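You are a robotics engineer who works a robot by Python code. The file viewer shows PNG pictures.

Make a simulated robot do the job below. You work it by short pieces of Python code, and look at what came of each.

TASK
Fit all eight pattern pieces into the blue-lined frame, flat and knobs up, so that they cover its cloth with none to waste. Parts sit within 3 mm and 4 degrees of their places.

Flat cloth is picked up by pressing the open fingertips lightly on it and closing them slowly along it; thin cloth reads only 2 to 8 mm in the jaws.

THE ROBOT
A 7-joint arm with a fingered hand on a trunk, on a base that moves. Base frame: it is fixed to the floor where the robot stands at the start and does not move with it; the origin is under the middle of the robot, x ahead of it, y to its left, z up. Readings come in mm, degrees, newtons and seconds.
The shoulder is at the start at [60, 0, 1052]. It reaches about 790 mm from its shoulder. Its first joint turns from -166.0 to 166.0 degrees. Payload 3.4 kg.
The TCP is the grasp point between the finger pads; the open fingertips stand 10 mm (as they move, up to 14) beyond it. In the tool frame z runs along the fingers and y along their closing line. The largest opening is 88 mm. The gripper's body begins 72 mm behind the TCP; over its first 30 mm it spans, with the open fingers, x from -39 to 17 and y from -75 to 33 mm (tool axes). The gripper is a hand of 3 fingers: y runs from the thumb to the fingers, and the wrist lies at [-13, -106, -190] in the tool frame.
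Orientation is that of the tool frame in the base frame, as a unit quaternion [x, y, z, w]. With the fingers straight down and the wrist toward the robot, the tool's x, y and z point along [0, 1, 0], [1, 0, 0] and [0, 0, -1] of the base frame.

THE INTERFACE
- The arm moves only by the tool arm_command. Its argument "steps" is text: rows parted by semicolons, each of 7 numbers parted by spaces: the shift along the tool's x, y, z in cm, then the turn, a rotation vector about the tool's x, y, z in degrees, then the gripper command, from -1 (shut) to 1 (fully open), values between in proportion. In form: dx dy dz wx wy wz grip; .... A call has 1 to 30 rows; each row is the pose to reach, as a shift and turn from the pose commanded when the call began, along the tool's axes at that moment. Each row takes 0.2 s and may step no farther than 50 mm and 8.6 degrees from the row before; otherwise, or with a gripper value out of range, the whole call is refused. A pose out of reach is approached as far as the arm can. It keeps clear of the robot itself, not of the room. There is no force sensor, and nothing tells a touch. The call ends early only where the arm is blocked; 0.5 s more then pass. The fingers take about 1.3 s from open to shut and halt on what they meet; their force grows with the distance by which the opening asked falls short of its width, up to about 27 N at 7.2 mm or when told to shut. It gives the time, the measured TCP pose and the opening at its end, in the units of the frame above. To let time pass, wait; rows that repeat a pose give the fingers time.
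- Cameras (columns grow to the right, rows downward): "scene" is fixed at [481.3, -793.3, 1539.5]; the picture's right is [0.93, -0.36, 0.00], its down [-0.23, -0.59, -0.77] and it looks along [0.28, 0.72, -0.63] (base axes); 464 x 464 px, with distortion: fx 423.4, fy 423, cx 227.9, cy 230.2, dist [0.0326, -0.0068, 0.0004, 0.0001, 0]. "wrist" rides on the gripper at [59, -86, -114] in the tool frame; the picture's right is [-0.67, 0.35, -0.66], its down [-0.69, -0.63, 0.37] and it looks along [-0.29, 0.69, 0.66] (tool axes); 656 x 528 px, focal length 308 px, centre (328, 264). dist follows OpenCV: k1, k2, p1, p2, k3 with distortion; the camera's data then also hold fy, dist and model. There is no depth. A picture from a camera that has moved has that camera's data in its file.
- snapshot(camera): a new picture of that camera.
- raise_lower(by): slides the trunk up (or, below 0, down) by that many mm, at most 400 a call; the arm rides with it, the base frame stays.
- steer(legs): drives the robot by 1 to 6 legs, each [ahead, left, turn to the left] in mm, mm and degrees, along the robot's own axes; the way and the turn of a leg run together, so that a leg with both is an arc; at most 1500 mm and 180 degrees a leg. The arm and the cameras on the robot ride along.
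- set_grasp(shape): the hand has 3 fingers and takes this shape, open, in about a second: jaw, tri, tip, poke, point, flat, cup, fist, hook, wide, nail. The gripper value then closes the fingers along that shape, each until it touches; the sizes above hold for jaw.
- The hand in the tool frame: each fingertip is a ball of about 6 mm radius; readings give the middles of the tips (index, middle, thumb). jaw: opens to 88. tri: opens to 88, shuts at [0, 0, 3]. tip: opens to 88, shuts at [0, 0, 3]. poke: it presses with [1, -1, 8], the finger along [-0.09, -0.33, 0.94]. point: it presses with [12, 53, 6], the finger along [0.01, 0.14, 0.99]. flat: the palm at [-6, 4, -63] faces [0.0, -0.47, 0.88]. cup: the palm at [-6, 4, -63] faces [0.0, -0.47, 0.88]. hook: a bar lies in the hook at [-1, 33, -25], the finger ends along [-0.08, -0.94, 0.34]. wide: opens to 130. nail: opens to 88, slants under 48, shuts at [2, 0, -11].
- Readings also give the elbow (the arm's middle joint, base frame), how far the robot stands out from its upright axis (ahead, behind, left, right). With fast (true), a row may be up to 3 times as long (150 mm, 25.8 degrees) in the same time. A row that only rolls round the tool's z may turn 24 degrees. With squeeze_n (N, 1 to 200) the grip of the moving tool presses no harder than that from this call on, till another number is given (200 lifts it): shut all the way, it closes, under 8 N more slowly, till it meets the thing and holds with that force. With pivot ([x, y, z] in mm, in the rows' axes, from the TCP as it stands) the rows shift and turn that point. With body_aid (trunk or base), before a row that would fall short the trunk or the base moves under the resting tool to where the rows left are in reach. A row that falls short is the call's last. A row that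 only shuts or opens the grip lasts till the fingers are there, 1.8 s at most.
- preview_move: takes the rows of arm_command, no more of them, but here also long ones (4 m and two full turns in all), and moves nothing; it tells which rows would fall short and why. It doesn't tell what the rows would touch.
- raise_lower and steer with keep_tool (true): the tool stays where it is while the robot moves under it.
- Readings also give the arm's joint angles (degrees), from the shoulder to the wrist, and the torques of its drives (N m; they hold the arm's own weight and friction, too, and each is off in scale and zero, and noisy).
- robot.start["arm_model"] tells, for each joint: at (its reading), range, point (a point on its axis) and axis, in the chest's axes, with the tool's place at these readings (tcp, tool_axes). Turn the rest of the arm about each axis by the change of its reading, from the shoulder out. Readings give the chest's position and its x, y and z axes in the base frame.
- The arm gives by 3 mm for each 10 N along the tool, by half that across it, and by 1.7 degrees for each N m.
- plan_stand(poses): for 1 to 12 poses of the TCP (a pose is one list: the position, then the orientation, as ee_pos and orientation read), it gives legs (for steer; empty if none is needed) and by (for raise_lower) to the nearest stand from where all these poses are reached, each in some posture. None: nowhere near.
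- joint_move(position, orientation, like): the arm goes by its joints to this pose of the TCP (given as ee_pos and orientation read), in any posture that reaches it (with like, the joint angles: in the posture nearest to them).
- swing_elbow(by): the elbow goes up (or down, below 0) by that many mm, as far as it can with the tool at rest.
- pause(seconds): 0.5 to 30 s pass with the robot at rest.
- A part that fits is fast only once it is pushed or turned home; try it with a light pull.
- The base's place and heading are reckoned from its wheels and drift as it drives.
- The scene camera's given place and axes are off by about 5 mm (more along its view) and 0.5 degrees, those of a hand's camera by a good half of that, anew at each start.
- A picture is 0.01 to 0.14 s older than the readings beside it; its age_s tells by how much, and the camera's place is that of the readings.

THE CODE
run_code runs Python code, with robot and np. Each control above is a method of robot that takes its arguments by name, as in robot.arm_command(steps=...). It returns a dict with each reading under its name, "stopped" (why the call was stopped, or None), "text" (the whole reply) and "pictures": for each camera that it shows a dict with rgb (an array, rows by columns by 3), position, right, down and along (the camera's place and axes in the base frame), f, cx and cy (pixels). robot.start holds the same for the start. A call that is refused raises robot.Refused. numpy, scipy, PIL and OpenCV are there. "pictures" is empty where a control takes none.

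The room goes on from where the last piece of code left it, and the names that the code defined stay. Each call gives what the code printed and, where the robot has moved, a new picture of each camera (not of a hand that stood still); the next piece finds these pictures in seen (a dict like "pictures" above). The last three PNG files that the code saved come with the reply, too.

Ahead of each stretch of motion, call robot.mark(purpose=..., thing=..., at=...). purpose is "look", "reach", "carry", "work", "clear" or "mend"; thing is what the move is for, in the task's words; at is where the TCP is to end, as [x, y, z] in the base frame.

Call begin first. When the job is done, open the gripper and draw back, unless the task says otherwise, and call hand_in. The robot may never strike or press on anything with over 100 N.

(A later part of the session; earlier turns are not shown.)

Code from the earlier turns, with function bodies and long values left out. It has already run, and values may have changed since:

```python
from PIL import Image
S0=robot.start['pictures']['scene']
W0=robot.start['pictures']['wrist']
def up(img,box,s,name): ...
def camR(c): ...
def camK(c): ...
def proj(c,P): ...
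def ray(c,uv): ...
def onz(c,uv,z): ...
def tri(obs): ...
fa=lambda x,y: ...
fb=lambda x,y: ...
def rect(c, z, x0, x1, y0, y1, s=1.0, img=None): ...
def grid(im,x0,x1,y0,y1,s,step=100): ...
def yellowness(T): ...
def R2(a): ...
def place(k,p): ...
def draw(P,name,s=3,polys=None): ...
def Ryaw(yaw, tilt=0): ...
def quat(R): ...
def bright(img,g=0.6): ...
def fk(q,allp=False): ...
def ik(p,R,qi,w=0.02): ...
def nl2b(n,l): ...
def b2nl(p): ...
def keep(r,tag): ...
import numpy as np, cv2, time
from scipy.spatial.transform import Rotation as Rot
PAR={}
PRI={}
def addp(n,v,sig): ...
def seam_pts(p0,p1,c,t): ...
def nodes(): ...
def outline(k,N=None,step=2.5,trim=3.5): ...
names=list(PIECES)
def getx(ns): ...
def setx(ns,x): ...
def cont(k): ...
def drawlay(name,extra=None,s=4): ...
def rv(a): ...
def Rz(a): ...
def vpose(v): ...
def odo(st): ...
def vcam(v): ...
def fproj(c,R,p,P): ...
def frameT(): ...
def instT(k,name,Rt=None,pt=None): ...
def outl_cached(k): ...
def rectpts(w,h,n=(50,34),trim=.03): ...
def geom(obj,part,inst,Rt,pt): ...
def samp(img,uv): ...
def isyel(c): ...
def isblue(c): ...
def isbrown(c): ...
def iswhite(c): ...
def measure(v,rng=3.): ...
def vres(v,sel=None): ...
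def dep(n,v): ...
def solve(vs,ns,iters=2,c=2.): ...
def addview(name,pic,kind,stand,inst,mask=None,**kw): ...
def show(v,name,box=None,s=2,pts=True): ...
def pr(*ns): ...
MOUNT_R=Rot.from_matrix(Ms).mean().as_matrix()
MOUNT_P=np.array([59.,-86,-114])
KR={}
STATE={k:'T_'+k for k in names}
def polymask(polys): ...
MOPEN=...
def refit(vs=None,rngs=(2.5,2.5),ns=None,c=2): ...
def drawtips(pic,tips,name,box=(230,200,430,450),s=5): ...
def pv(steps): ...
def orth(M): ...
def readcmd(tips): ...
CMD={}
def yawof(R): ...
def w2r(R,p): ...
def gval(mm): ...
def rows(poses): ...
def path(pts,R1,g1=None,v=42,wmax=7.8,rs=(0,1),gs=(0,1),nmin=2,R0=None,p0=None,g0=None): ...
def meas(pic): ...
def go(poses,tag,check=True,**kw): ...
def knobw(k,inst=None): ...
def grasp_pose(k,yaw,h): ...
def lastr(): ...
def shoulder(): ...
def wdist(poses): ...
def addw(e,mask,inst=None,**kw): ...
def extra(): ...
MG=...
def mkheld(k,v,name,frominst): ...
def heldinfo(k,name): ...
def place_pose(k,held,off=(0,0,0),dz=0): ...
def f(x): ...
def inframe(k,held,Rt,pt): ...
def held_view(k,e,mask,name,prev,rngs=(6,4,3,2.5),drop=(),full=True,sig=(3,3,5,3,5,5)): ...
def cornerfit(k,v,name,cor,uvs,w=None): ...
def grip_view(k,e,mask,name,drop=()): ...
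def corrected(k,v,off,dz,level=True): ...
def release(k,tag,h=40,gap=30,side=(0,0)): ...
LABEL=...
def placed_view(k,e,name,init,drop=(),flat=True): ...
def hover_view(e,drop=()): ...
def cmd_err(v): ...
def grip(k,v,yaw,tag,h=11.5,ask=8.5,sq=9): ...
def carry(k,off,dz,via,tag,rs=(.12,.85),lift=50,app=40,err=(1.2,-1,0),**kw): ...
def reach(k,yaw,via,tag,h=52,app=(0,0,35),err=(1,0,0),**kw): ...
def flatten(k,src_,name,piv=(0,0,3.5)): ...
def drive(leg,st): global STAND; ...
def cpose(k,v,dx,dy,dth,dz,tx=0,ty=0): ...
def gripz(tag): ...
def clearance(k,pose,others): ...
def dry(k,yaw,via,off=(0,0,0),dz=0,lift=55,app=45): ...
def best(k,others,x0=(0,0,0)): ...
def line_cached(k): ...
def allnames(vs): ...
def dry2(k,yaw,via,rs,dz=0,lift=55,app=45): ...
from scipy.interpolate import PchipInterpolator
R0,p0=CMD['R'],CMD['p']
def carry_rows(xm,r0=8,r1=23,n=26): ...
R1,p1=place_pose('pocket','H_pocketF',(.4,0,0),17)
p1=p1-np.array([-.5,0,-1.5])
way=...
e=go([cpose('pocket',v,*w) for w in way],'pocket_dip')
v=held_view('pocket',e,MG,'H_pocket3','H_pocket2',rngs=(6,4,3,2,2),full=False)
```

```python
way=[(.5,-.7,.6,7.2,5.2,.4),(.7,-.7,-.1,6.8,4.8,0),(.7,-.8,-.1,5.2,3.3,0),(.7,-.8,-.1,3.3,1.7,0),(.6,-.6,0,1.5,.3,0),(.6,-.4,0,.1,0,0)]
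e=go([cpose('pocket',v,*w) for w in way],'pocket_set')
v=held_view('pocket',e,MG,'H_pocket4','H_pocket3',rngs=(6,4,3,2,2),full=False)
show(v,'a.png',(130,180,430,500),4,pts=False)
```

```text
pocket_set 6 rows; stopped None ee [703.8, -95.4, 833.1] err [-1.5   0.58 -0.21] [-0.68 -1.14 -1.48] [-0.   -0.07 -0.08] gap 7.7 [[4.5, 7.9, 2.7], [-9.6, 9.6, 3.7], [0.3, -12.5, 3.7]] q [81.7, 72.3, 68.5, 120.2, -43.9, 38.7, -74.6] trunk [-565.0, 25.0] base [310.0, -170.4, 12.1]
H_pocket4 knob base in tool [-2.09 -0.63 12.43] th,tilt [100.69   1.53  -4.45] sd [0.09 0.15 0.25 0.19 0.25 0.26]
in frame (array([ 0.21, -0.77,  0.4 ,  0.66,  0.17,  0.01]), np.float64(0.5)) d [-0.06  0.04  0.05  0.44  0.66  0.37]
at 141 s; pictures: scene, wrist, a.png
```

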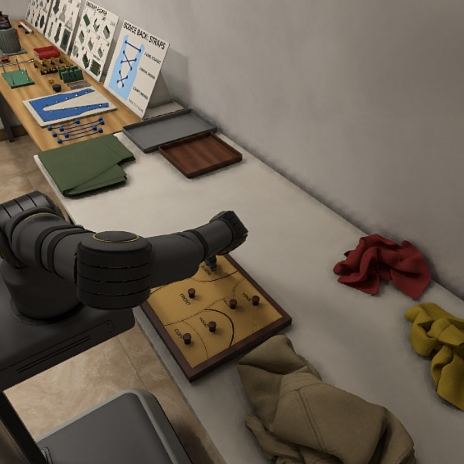

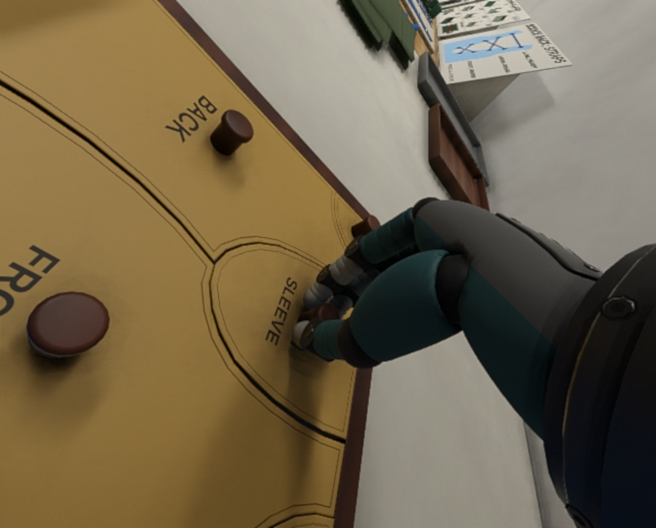

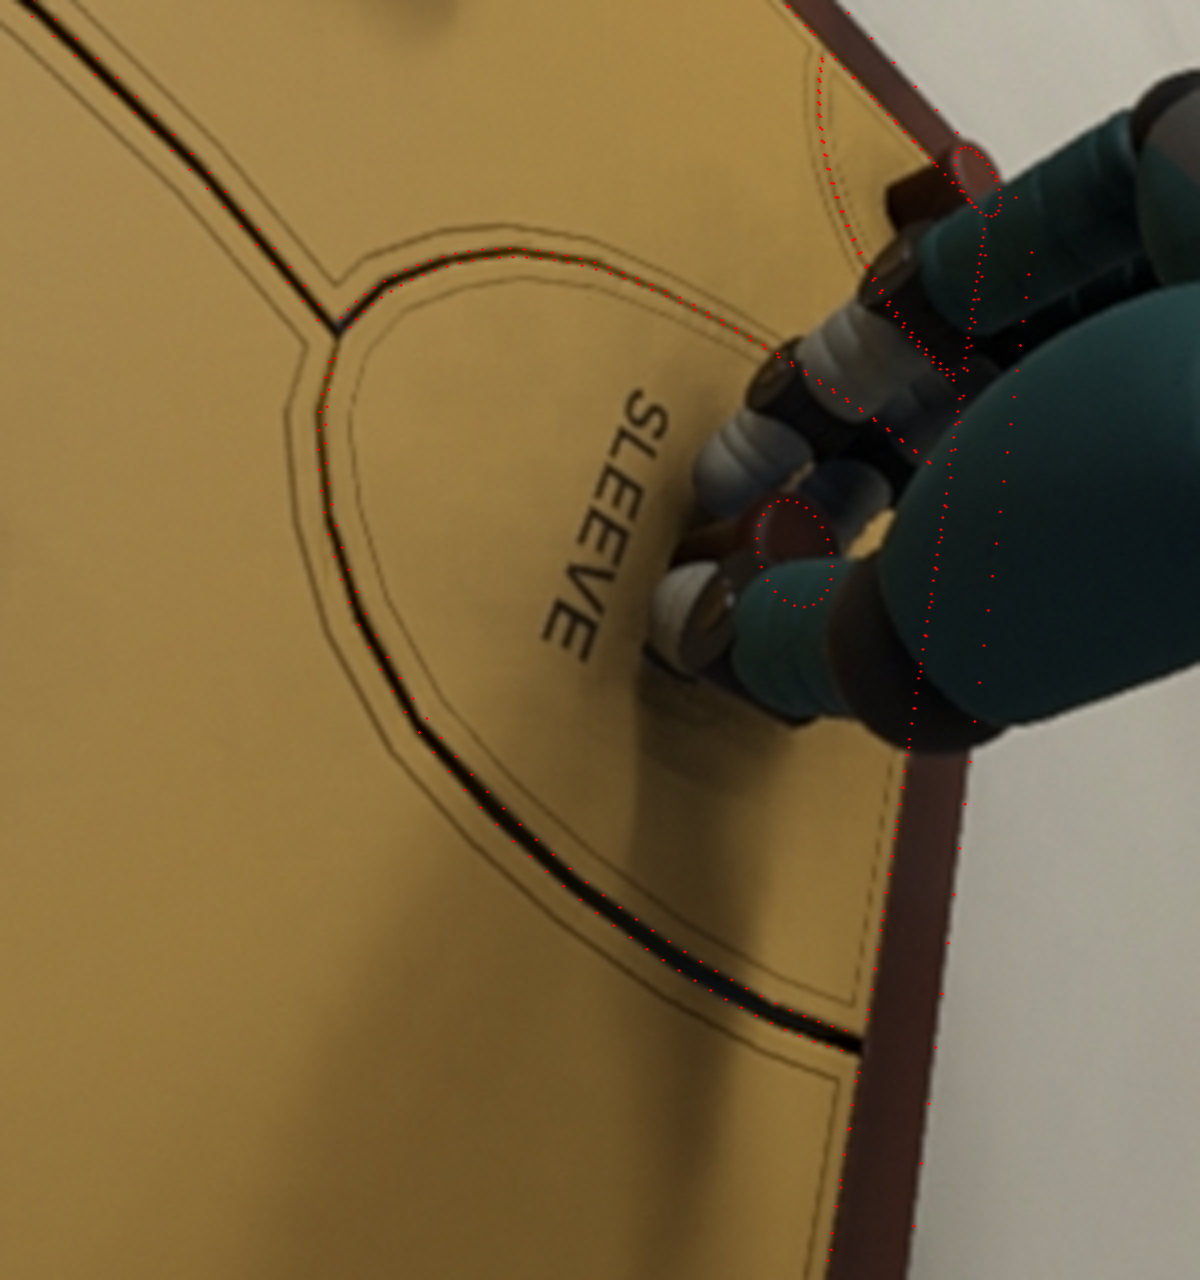

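```python
R0,p0=CMD['R'],CMD['p']
def visible(R,p):
    Rc=MOUNT_R@R.T; pc=p+R@MOUNT_P; F,ft=frameT(); g=np.array([[x,y,819] for x in np.linspace(-170,170,18) for y in np.linspace(-120,120,13)])@F.T+ft
    uv=fproj(W0,Rc,pc,g); ok=(uv[:,0]>3)&(uv[:,0]<652)&(uv[:,1]>3)&(uv[:,1]<524); u=uv[ok].astype(int); return round((~MOPEN[u[:,1],u[:,0]]).sum()/len(g),2)
R1=Ryaw(90)
print(sorted([(visible(R1,np.array([x,y,z],float)),x,y,z) for x in(690,720,750,780) for y in(-100,-140,-180,-220) for z in(990,1030)])[-8:])
```

```text
[(np.float64(0.79), 780, -220, 1030), (np.float64(0.8), 690, -180, 1030), (np.float64(0.85), 750, -220, 990), (np.float64(0.85), 750, -220, 1030), (np.float64(0.89), 690, -220, 990), (np.float64(0.89), 720, -220, 990), (np.float64(0.9), 720, -220, 1030), (np.float64(0.92), 690, -220, 1030)]
at 141 s; pictures: none, as the robot has not moved
```

```python
p1=np.array([690.,-215,1020])
robot.mark(purpose='clear',thing=LABEL['pocket'],at=p1.tolist())
ps=[(R0,p0,gval(30))]+path([p0+[0,0,80],p1],R1,1.,g0=gval(30),v=38,gs=(.25,.9),rs=(.2,1))
e=go(ps,'final')
for k in names:
    init=PAR[STATE[k]][:3] if k!='pocket' else [.2,-.7,.4]
    addp('P_%s_f'%k,[*init,0,0,0],[3,3,3,2,2,2]); STATE[k]='P_%s_f'%k
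v=addw(e,MOPEN); fin=[STATE[k] for k in names]
refit([v],(5,3),['d_final']); refit([v],(2.5,2,2),['d_final']+fin)
vs=addview('S_final',e['pics']['scene'],'scene',0,STATE,sg=1.5,frame=True)
pr(*fin)
show(v,'a.png',pts=False)
up(e['pics']['scene']['rgb'],(100,215,310,395),6,'b.png')
```

```text
final 10 rows; stopped None ee [690.6, -214.3, 1018.6] err [ 0.6  0.7 -1.4] [ 1.38  1.7  -1.51] [-0.07 -0.09 -0.07] gap 81.1 [[6.5, 49.8, 2.2], [-8.8, 49.4, 2.4], [0.1, -50.2, 1.0]] q [103.3, 63.3, 96.0, 109.1, -27.0, 76.2, -77.2] trunk [-565.0, 25.0] base [310.0, -170.4, 12.1]
Traceback (most recent call last):
  File "code78", line 11, in <module>
    vs=addview('S_final',e['pics']['scene'],'scene',0,STATE,sg=1.5,frame=True)
                         ~~~~~~~~~^^^^^^^^^
KeyError: 'scene'
at 146 s; pictures: scene, wrist
```

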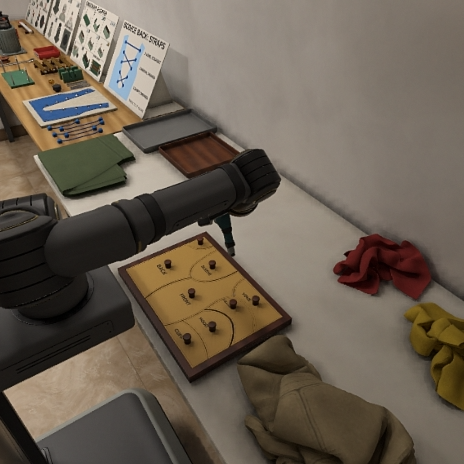

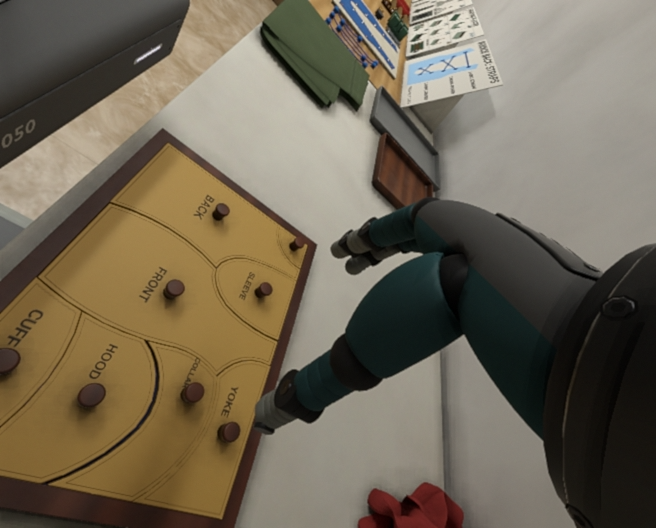

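```python
pr(*fin)
for k in names: PRI[STATE[k]][0][3:]=0; PRI[STATE[k]][1][3:]=.05
print(refit([v],(2,2),['d_final']+fin))
for k in names:
    a=PAR[STATE[k]]; p=outl_cached(k)[0]; d=(p-KR[k])@R2(a[2]).T+KR[k]+a[:2]-p; print(k,a[:3].round(2),'largest shift of any edge point',np.linalg.norm(d,axis=1).max().round(2))
c=vcam(v); F,ft=frameT(); s=3.5
X,Y=np.meshgrid(np.arange(-185,185,1/s),np.arange(135,-135,-1/s)); Pw=np.stack([X,Y,np.full_like(X,PAR['zc'][0]+PAR['th'][0])],-1)@F.T+ft
uv=proj(c,Pw).astype(np.float32)+PAR['pp'].astype(np.float32); Image.fromarray(cv2.remap(c['rgb'],uv[...,0],uv[...,1],cv2.INTER_CUBIC)).save('a.png')
Sf=seen['scene']['rgb']; up(Sf,(100,215,310,395),6,'b.png')
Image.fromarray(cv2.resize(np.clip(np.abs(Sf.astype(int)-S0['rgb'])*3,0,255).astype(np.uint8),None,fx=2,fy=2)).save('c.png')
```

```text
P_back_f [-0.63 -0.67 -0.11  0.64  0.24 -0.17] +- [0.38 0.13 0.11 0.42 0.17 0.15]
P_small_f [-1.11 -0.67 -0.39  0.18  0.53 -1.02] +- [1.38 0.78 1.07 1.52 0.77 0.94]
P_pocket_f [-1.11  0.97 -0.22 -1.81  0.76 -1.26] +- [0.63 0.49 0.43 1.11 0.43 0.83]
P_front_f [ 0.65  0.05  0.1   0.67  0.07 -0.78] +- [0.29 0.12 0.09 0.33 0.22 0.56]
P_yoke_f [ 0.25  0.92 -0.05  0.24  0.23  0.23] +- [0.26 0.22 0.11 0.47 0.36 0.31]
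P_collar_f [ 0.21  1.9  -0.03 -0.14  0.17  0.13] +- [0.27 0.16 0.11 0.37 0.41 0.49]
P_hood_f [ 0.07 -0.91  0.07  1.31  0.17 -1.17] +- [0.26 0.15 0.13 0.38 0.42 0.35]
P_cuff_f [ 0.03 -0.66  0.28  0.3  -0.97 -0.97] +- [0.38 0.15 0.2  1.32 0.86 0.57]
{'final': (1372, 0.6)}
back [-1.1  -0.73  0.01] largest shift of any edge point 1.34
small [-1.38 -0.65  0.75] largest shift of any edge point 1.88
pocket [-0.67  0.17  0.41] largest shift of any edge point 1.05
front [0.3  0.07 0.09] largest shift of any edge point 0.45
yoke [ 0.08  0.95 -0.1 ] largest shift of any edge point 1.1
collar [ 0.05  1.79 -0.01] largest shift of any edge point 1.79
hood [ 0.08 -0.73  0.07] largest shift of any edge point 0.82
cuff [ 0.23 -0.57  0.21] largest shift of any edge point 0.85
at 146 s; pictures: a.png, b.png, c.png
```

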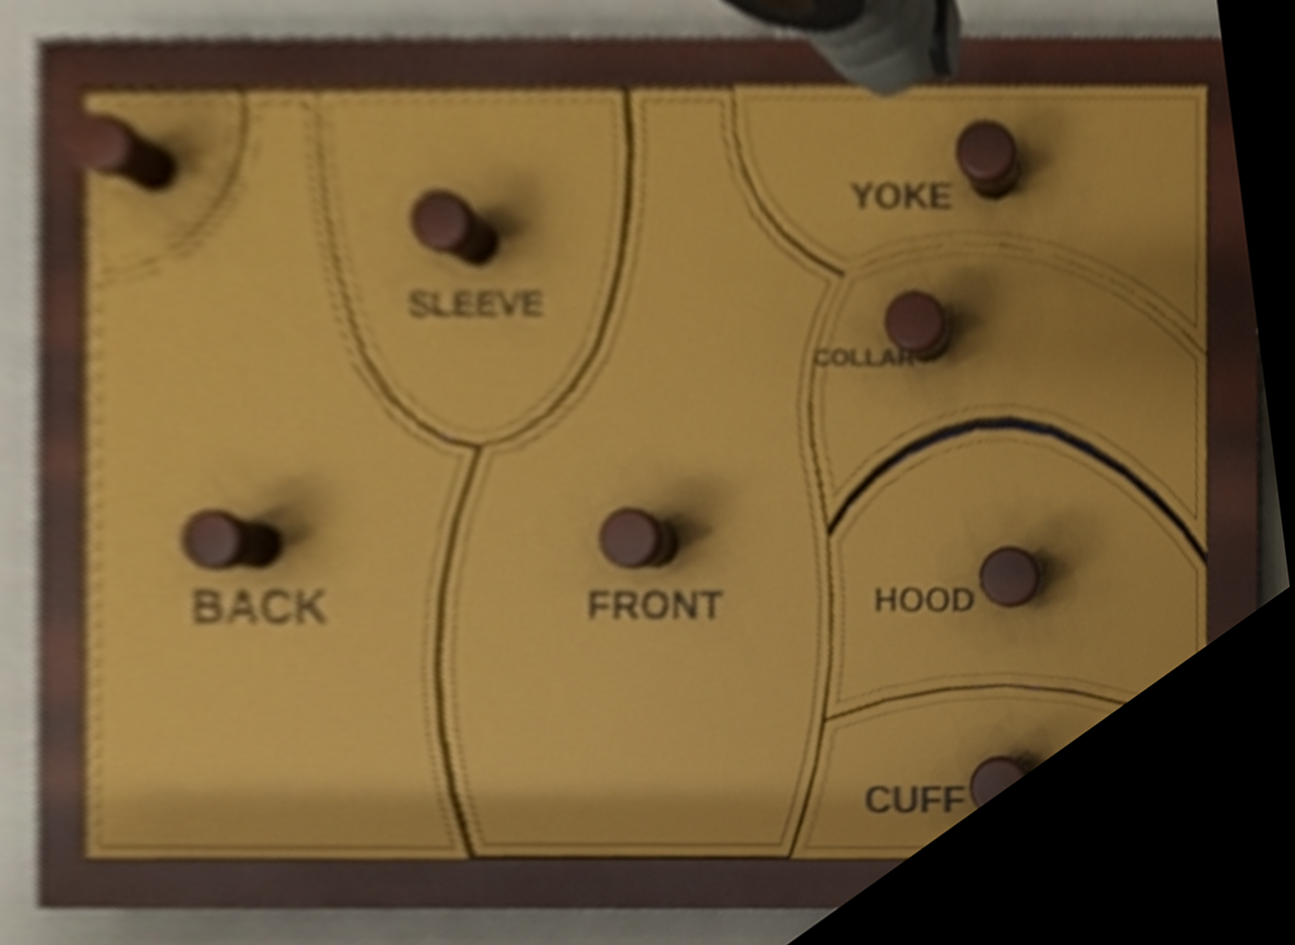

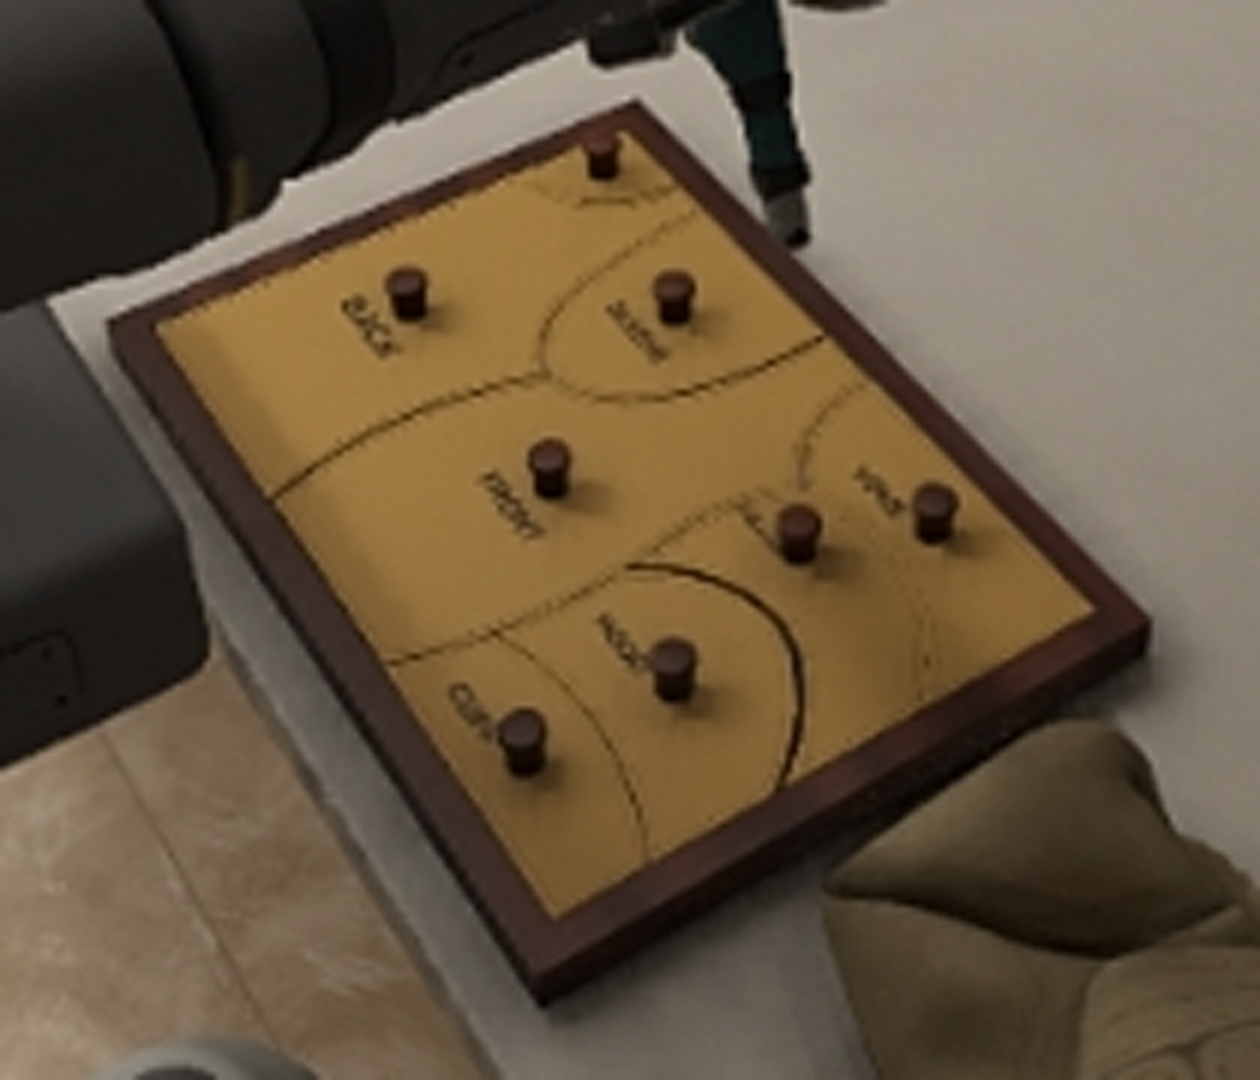

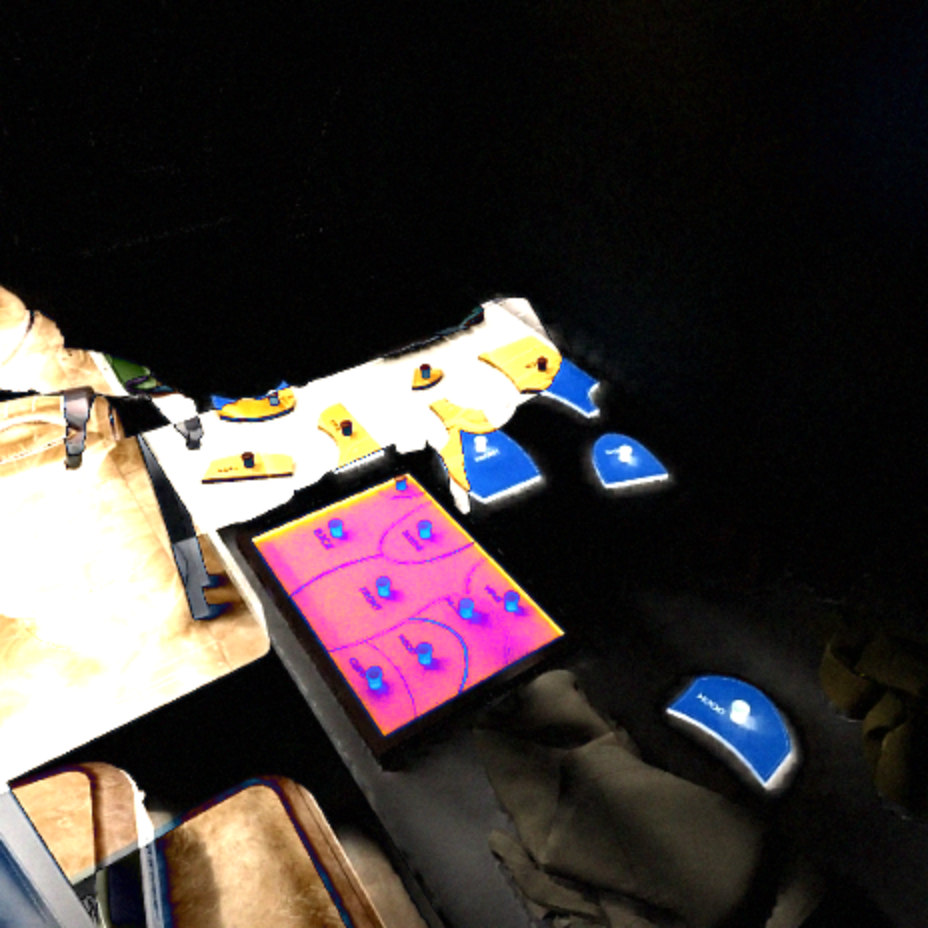

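Request:
hand_in()

```text
Handed in.
```

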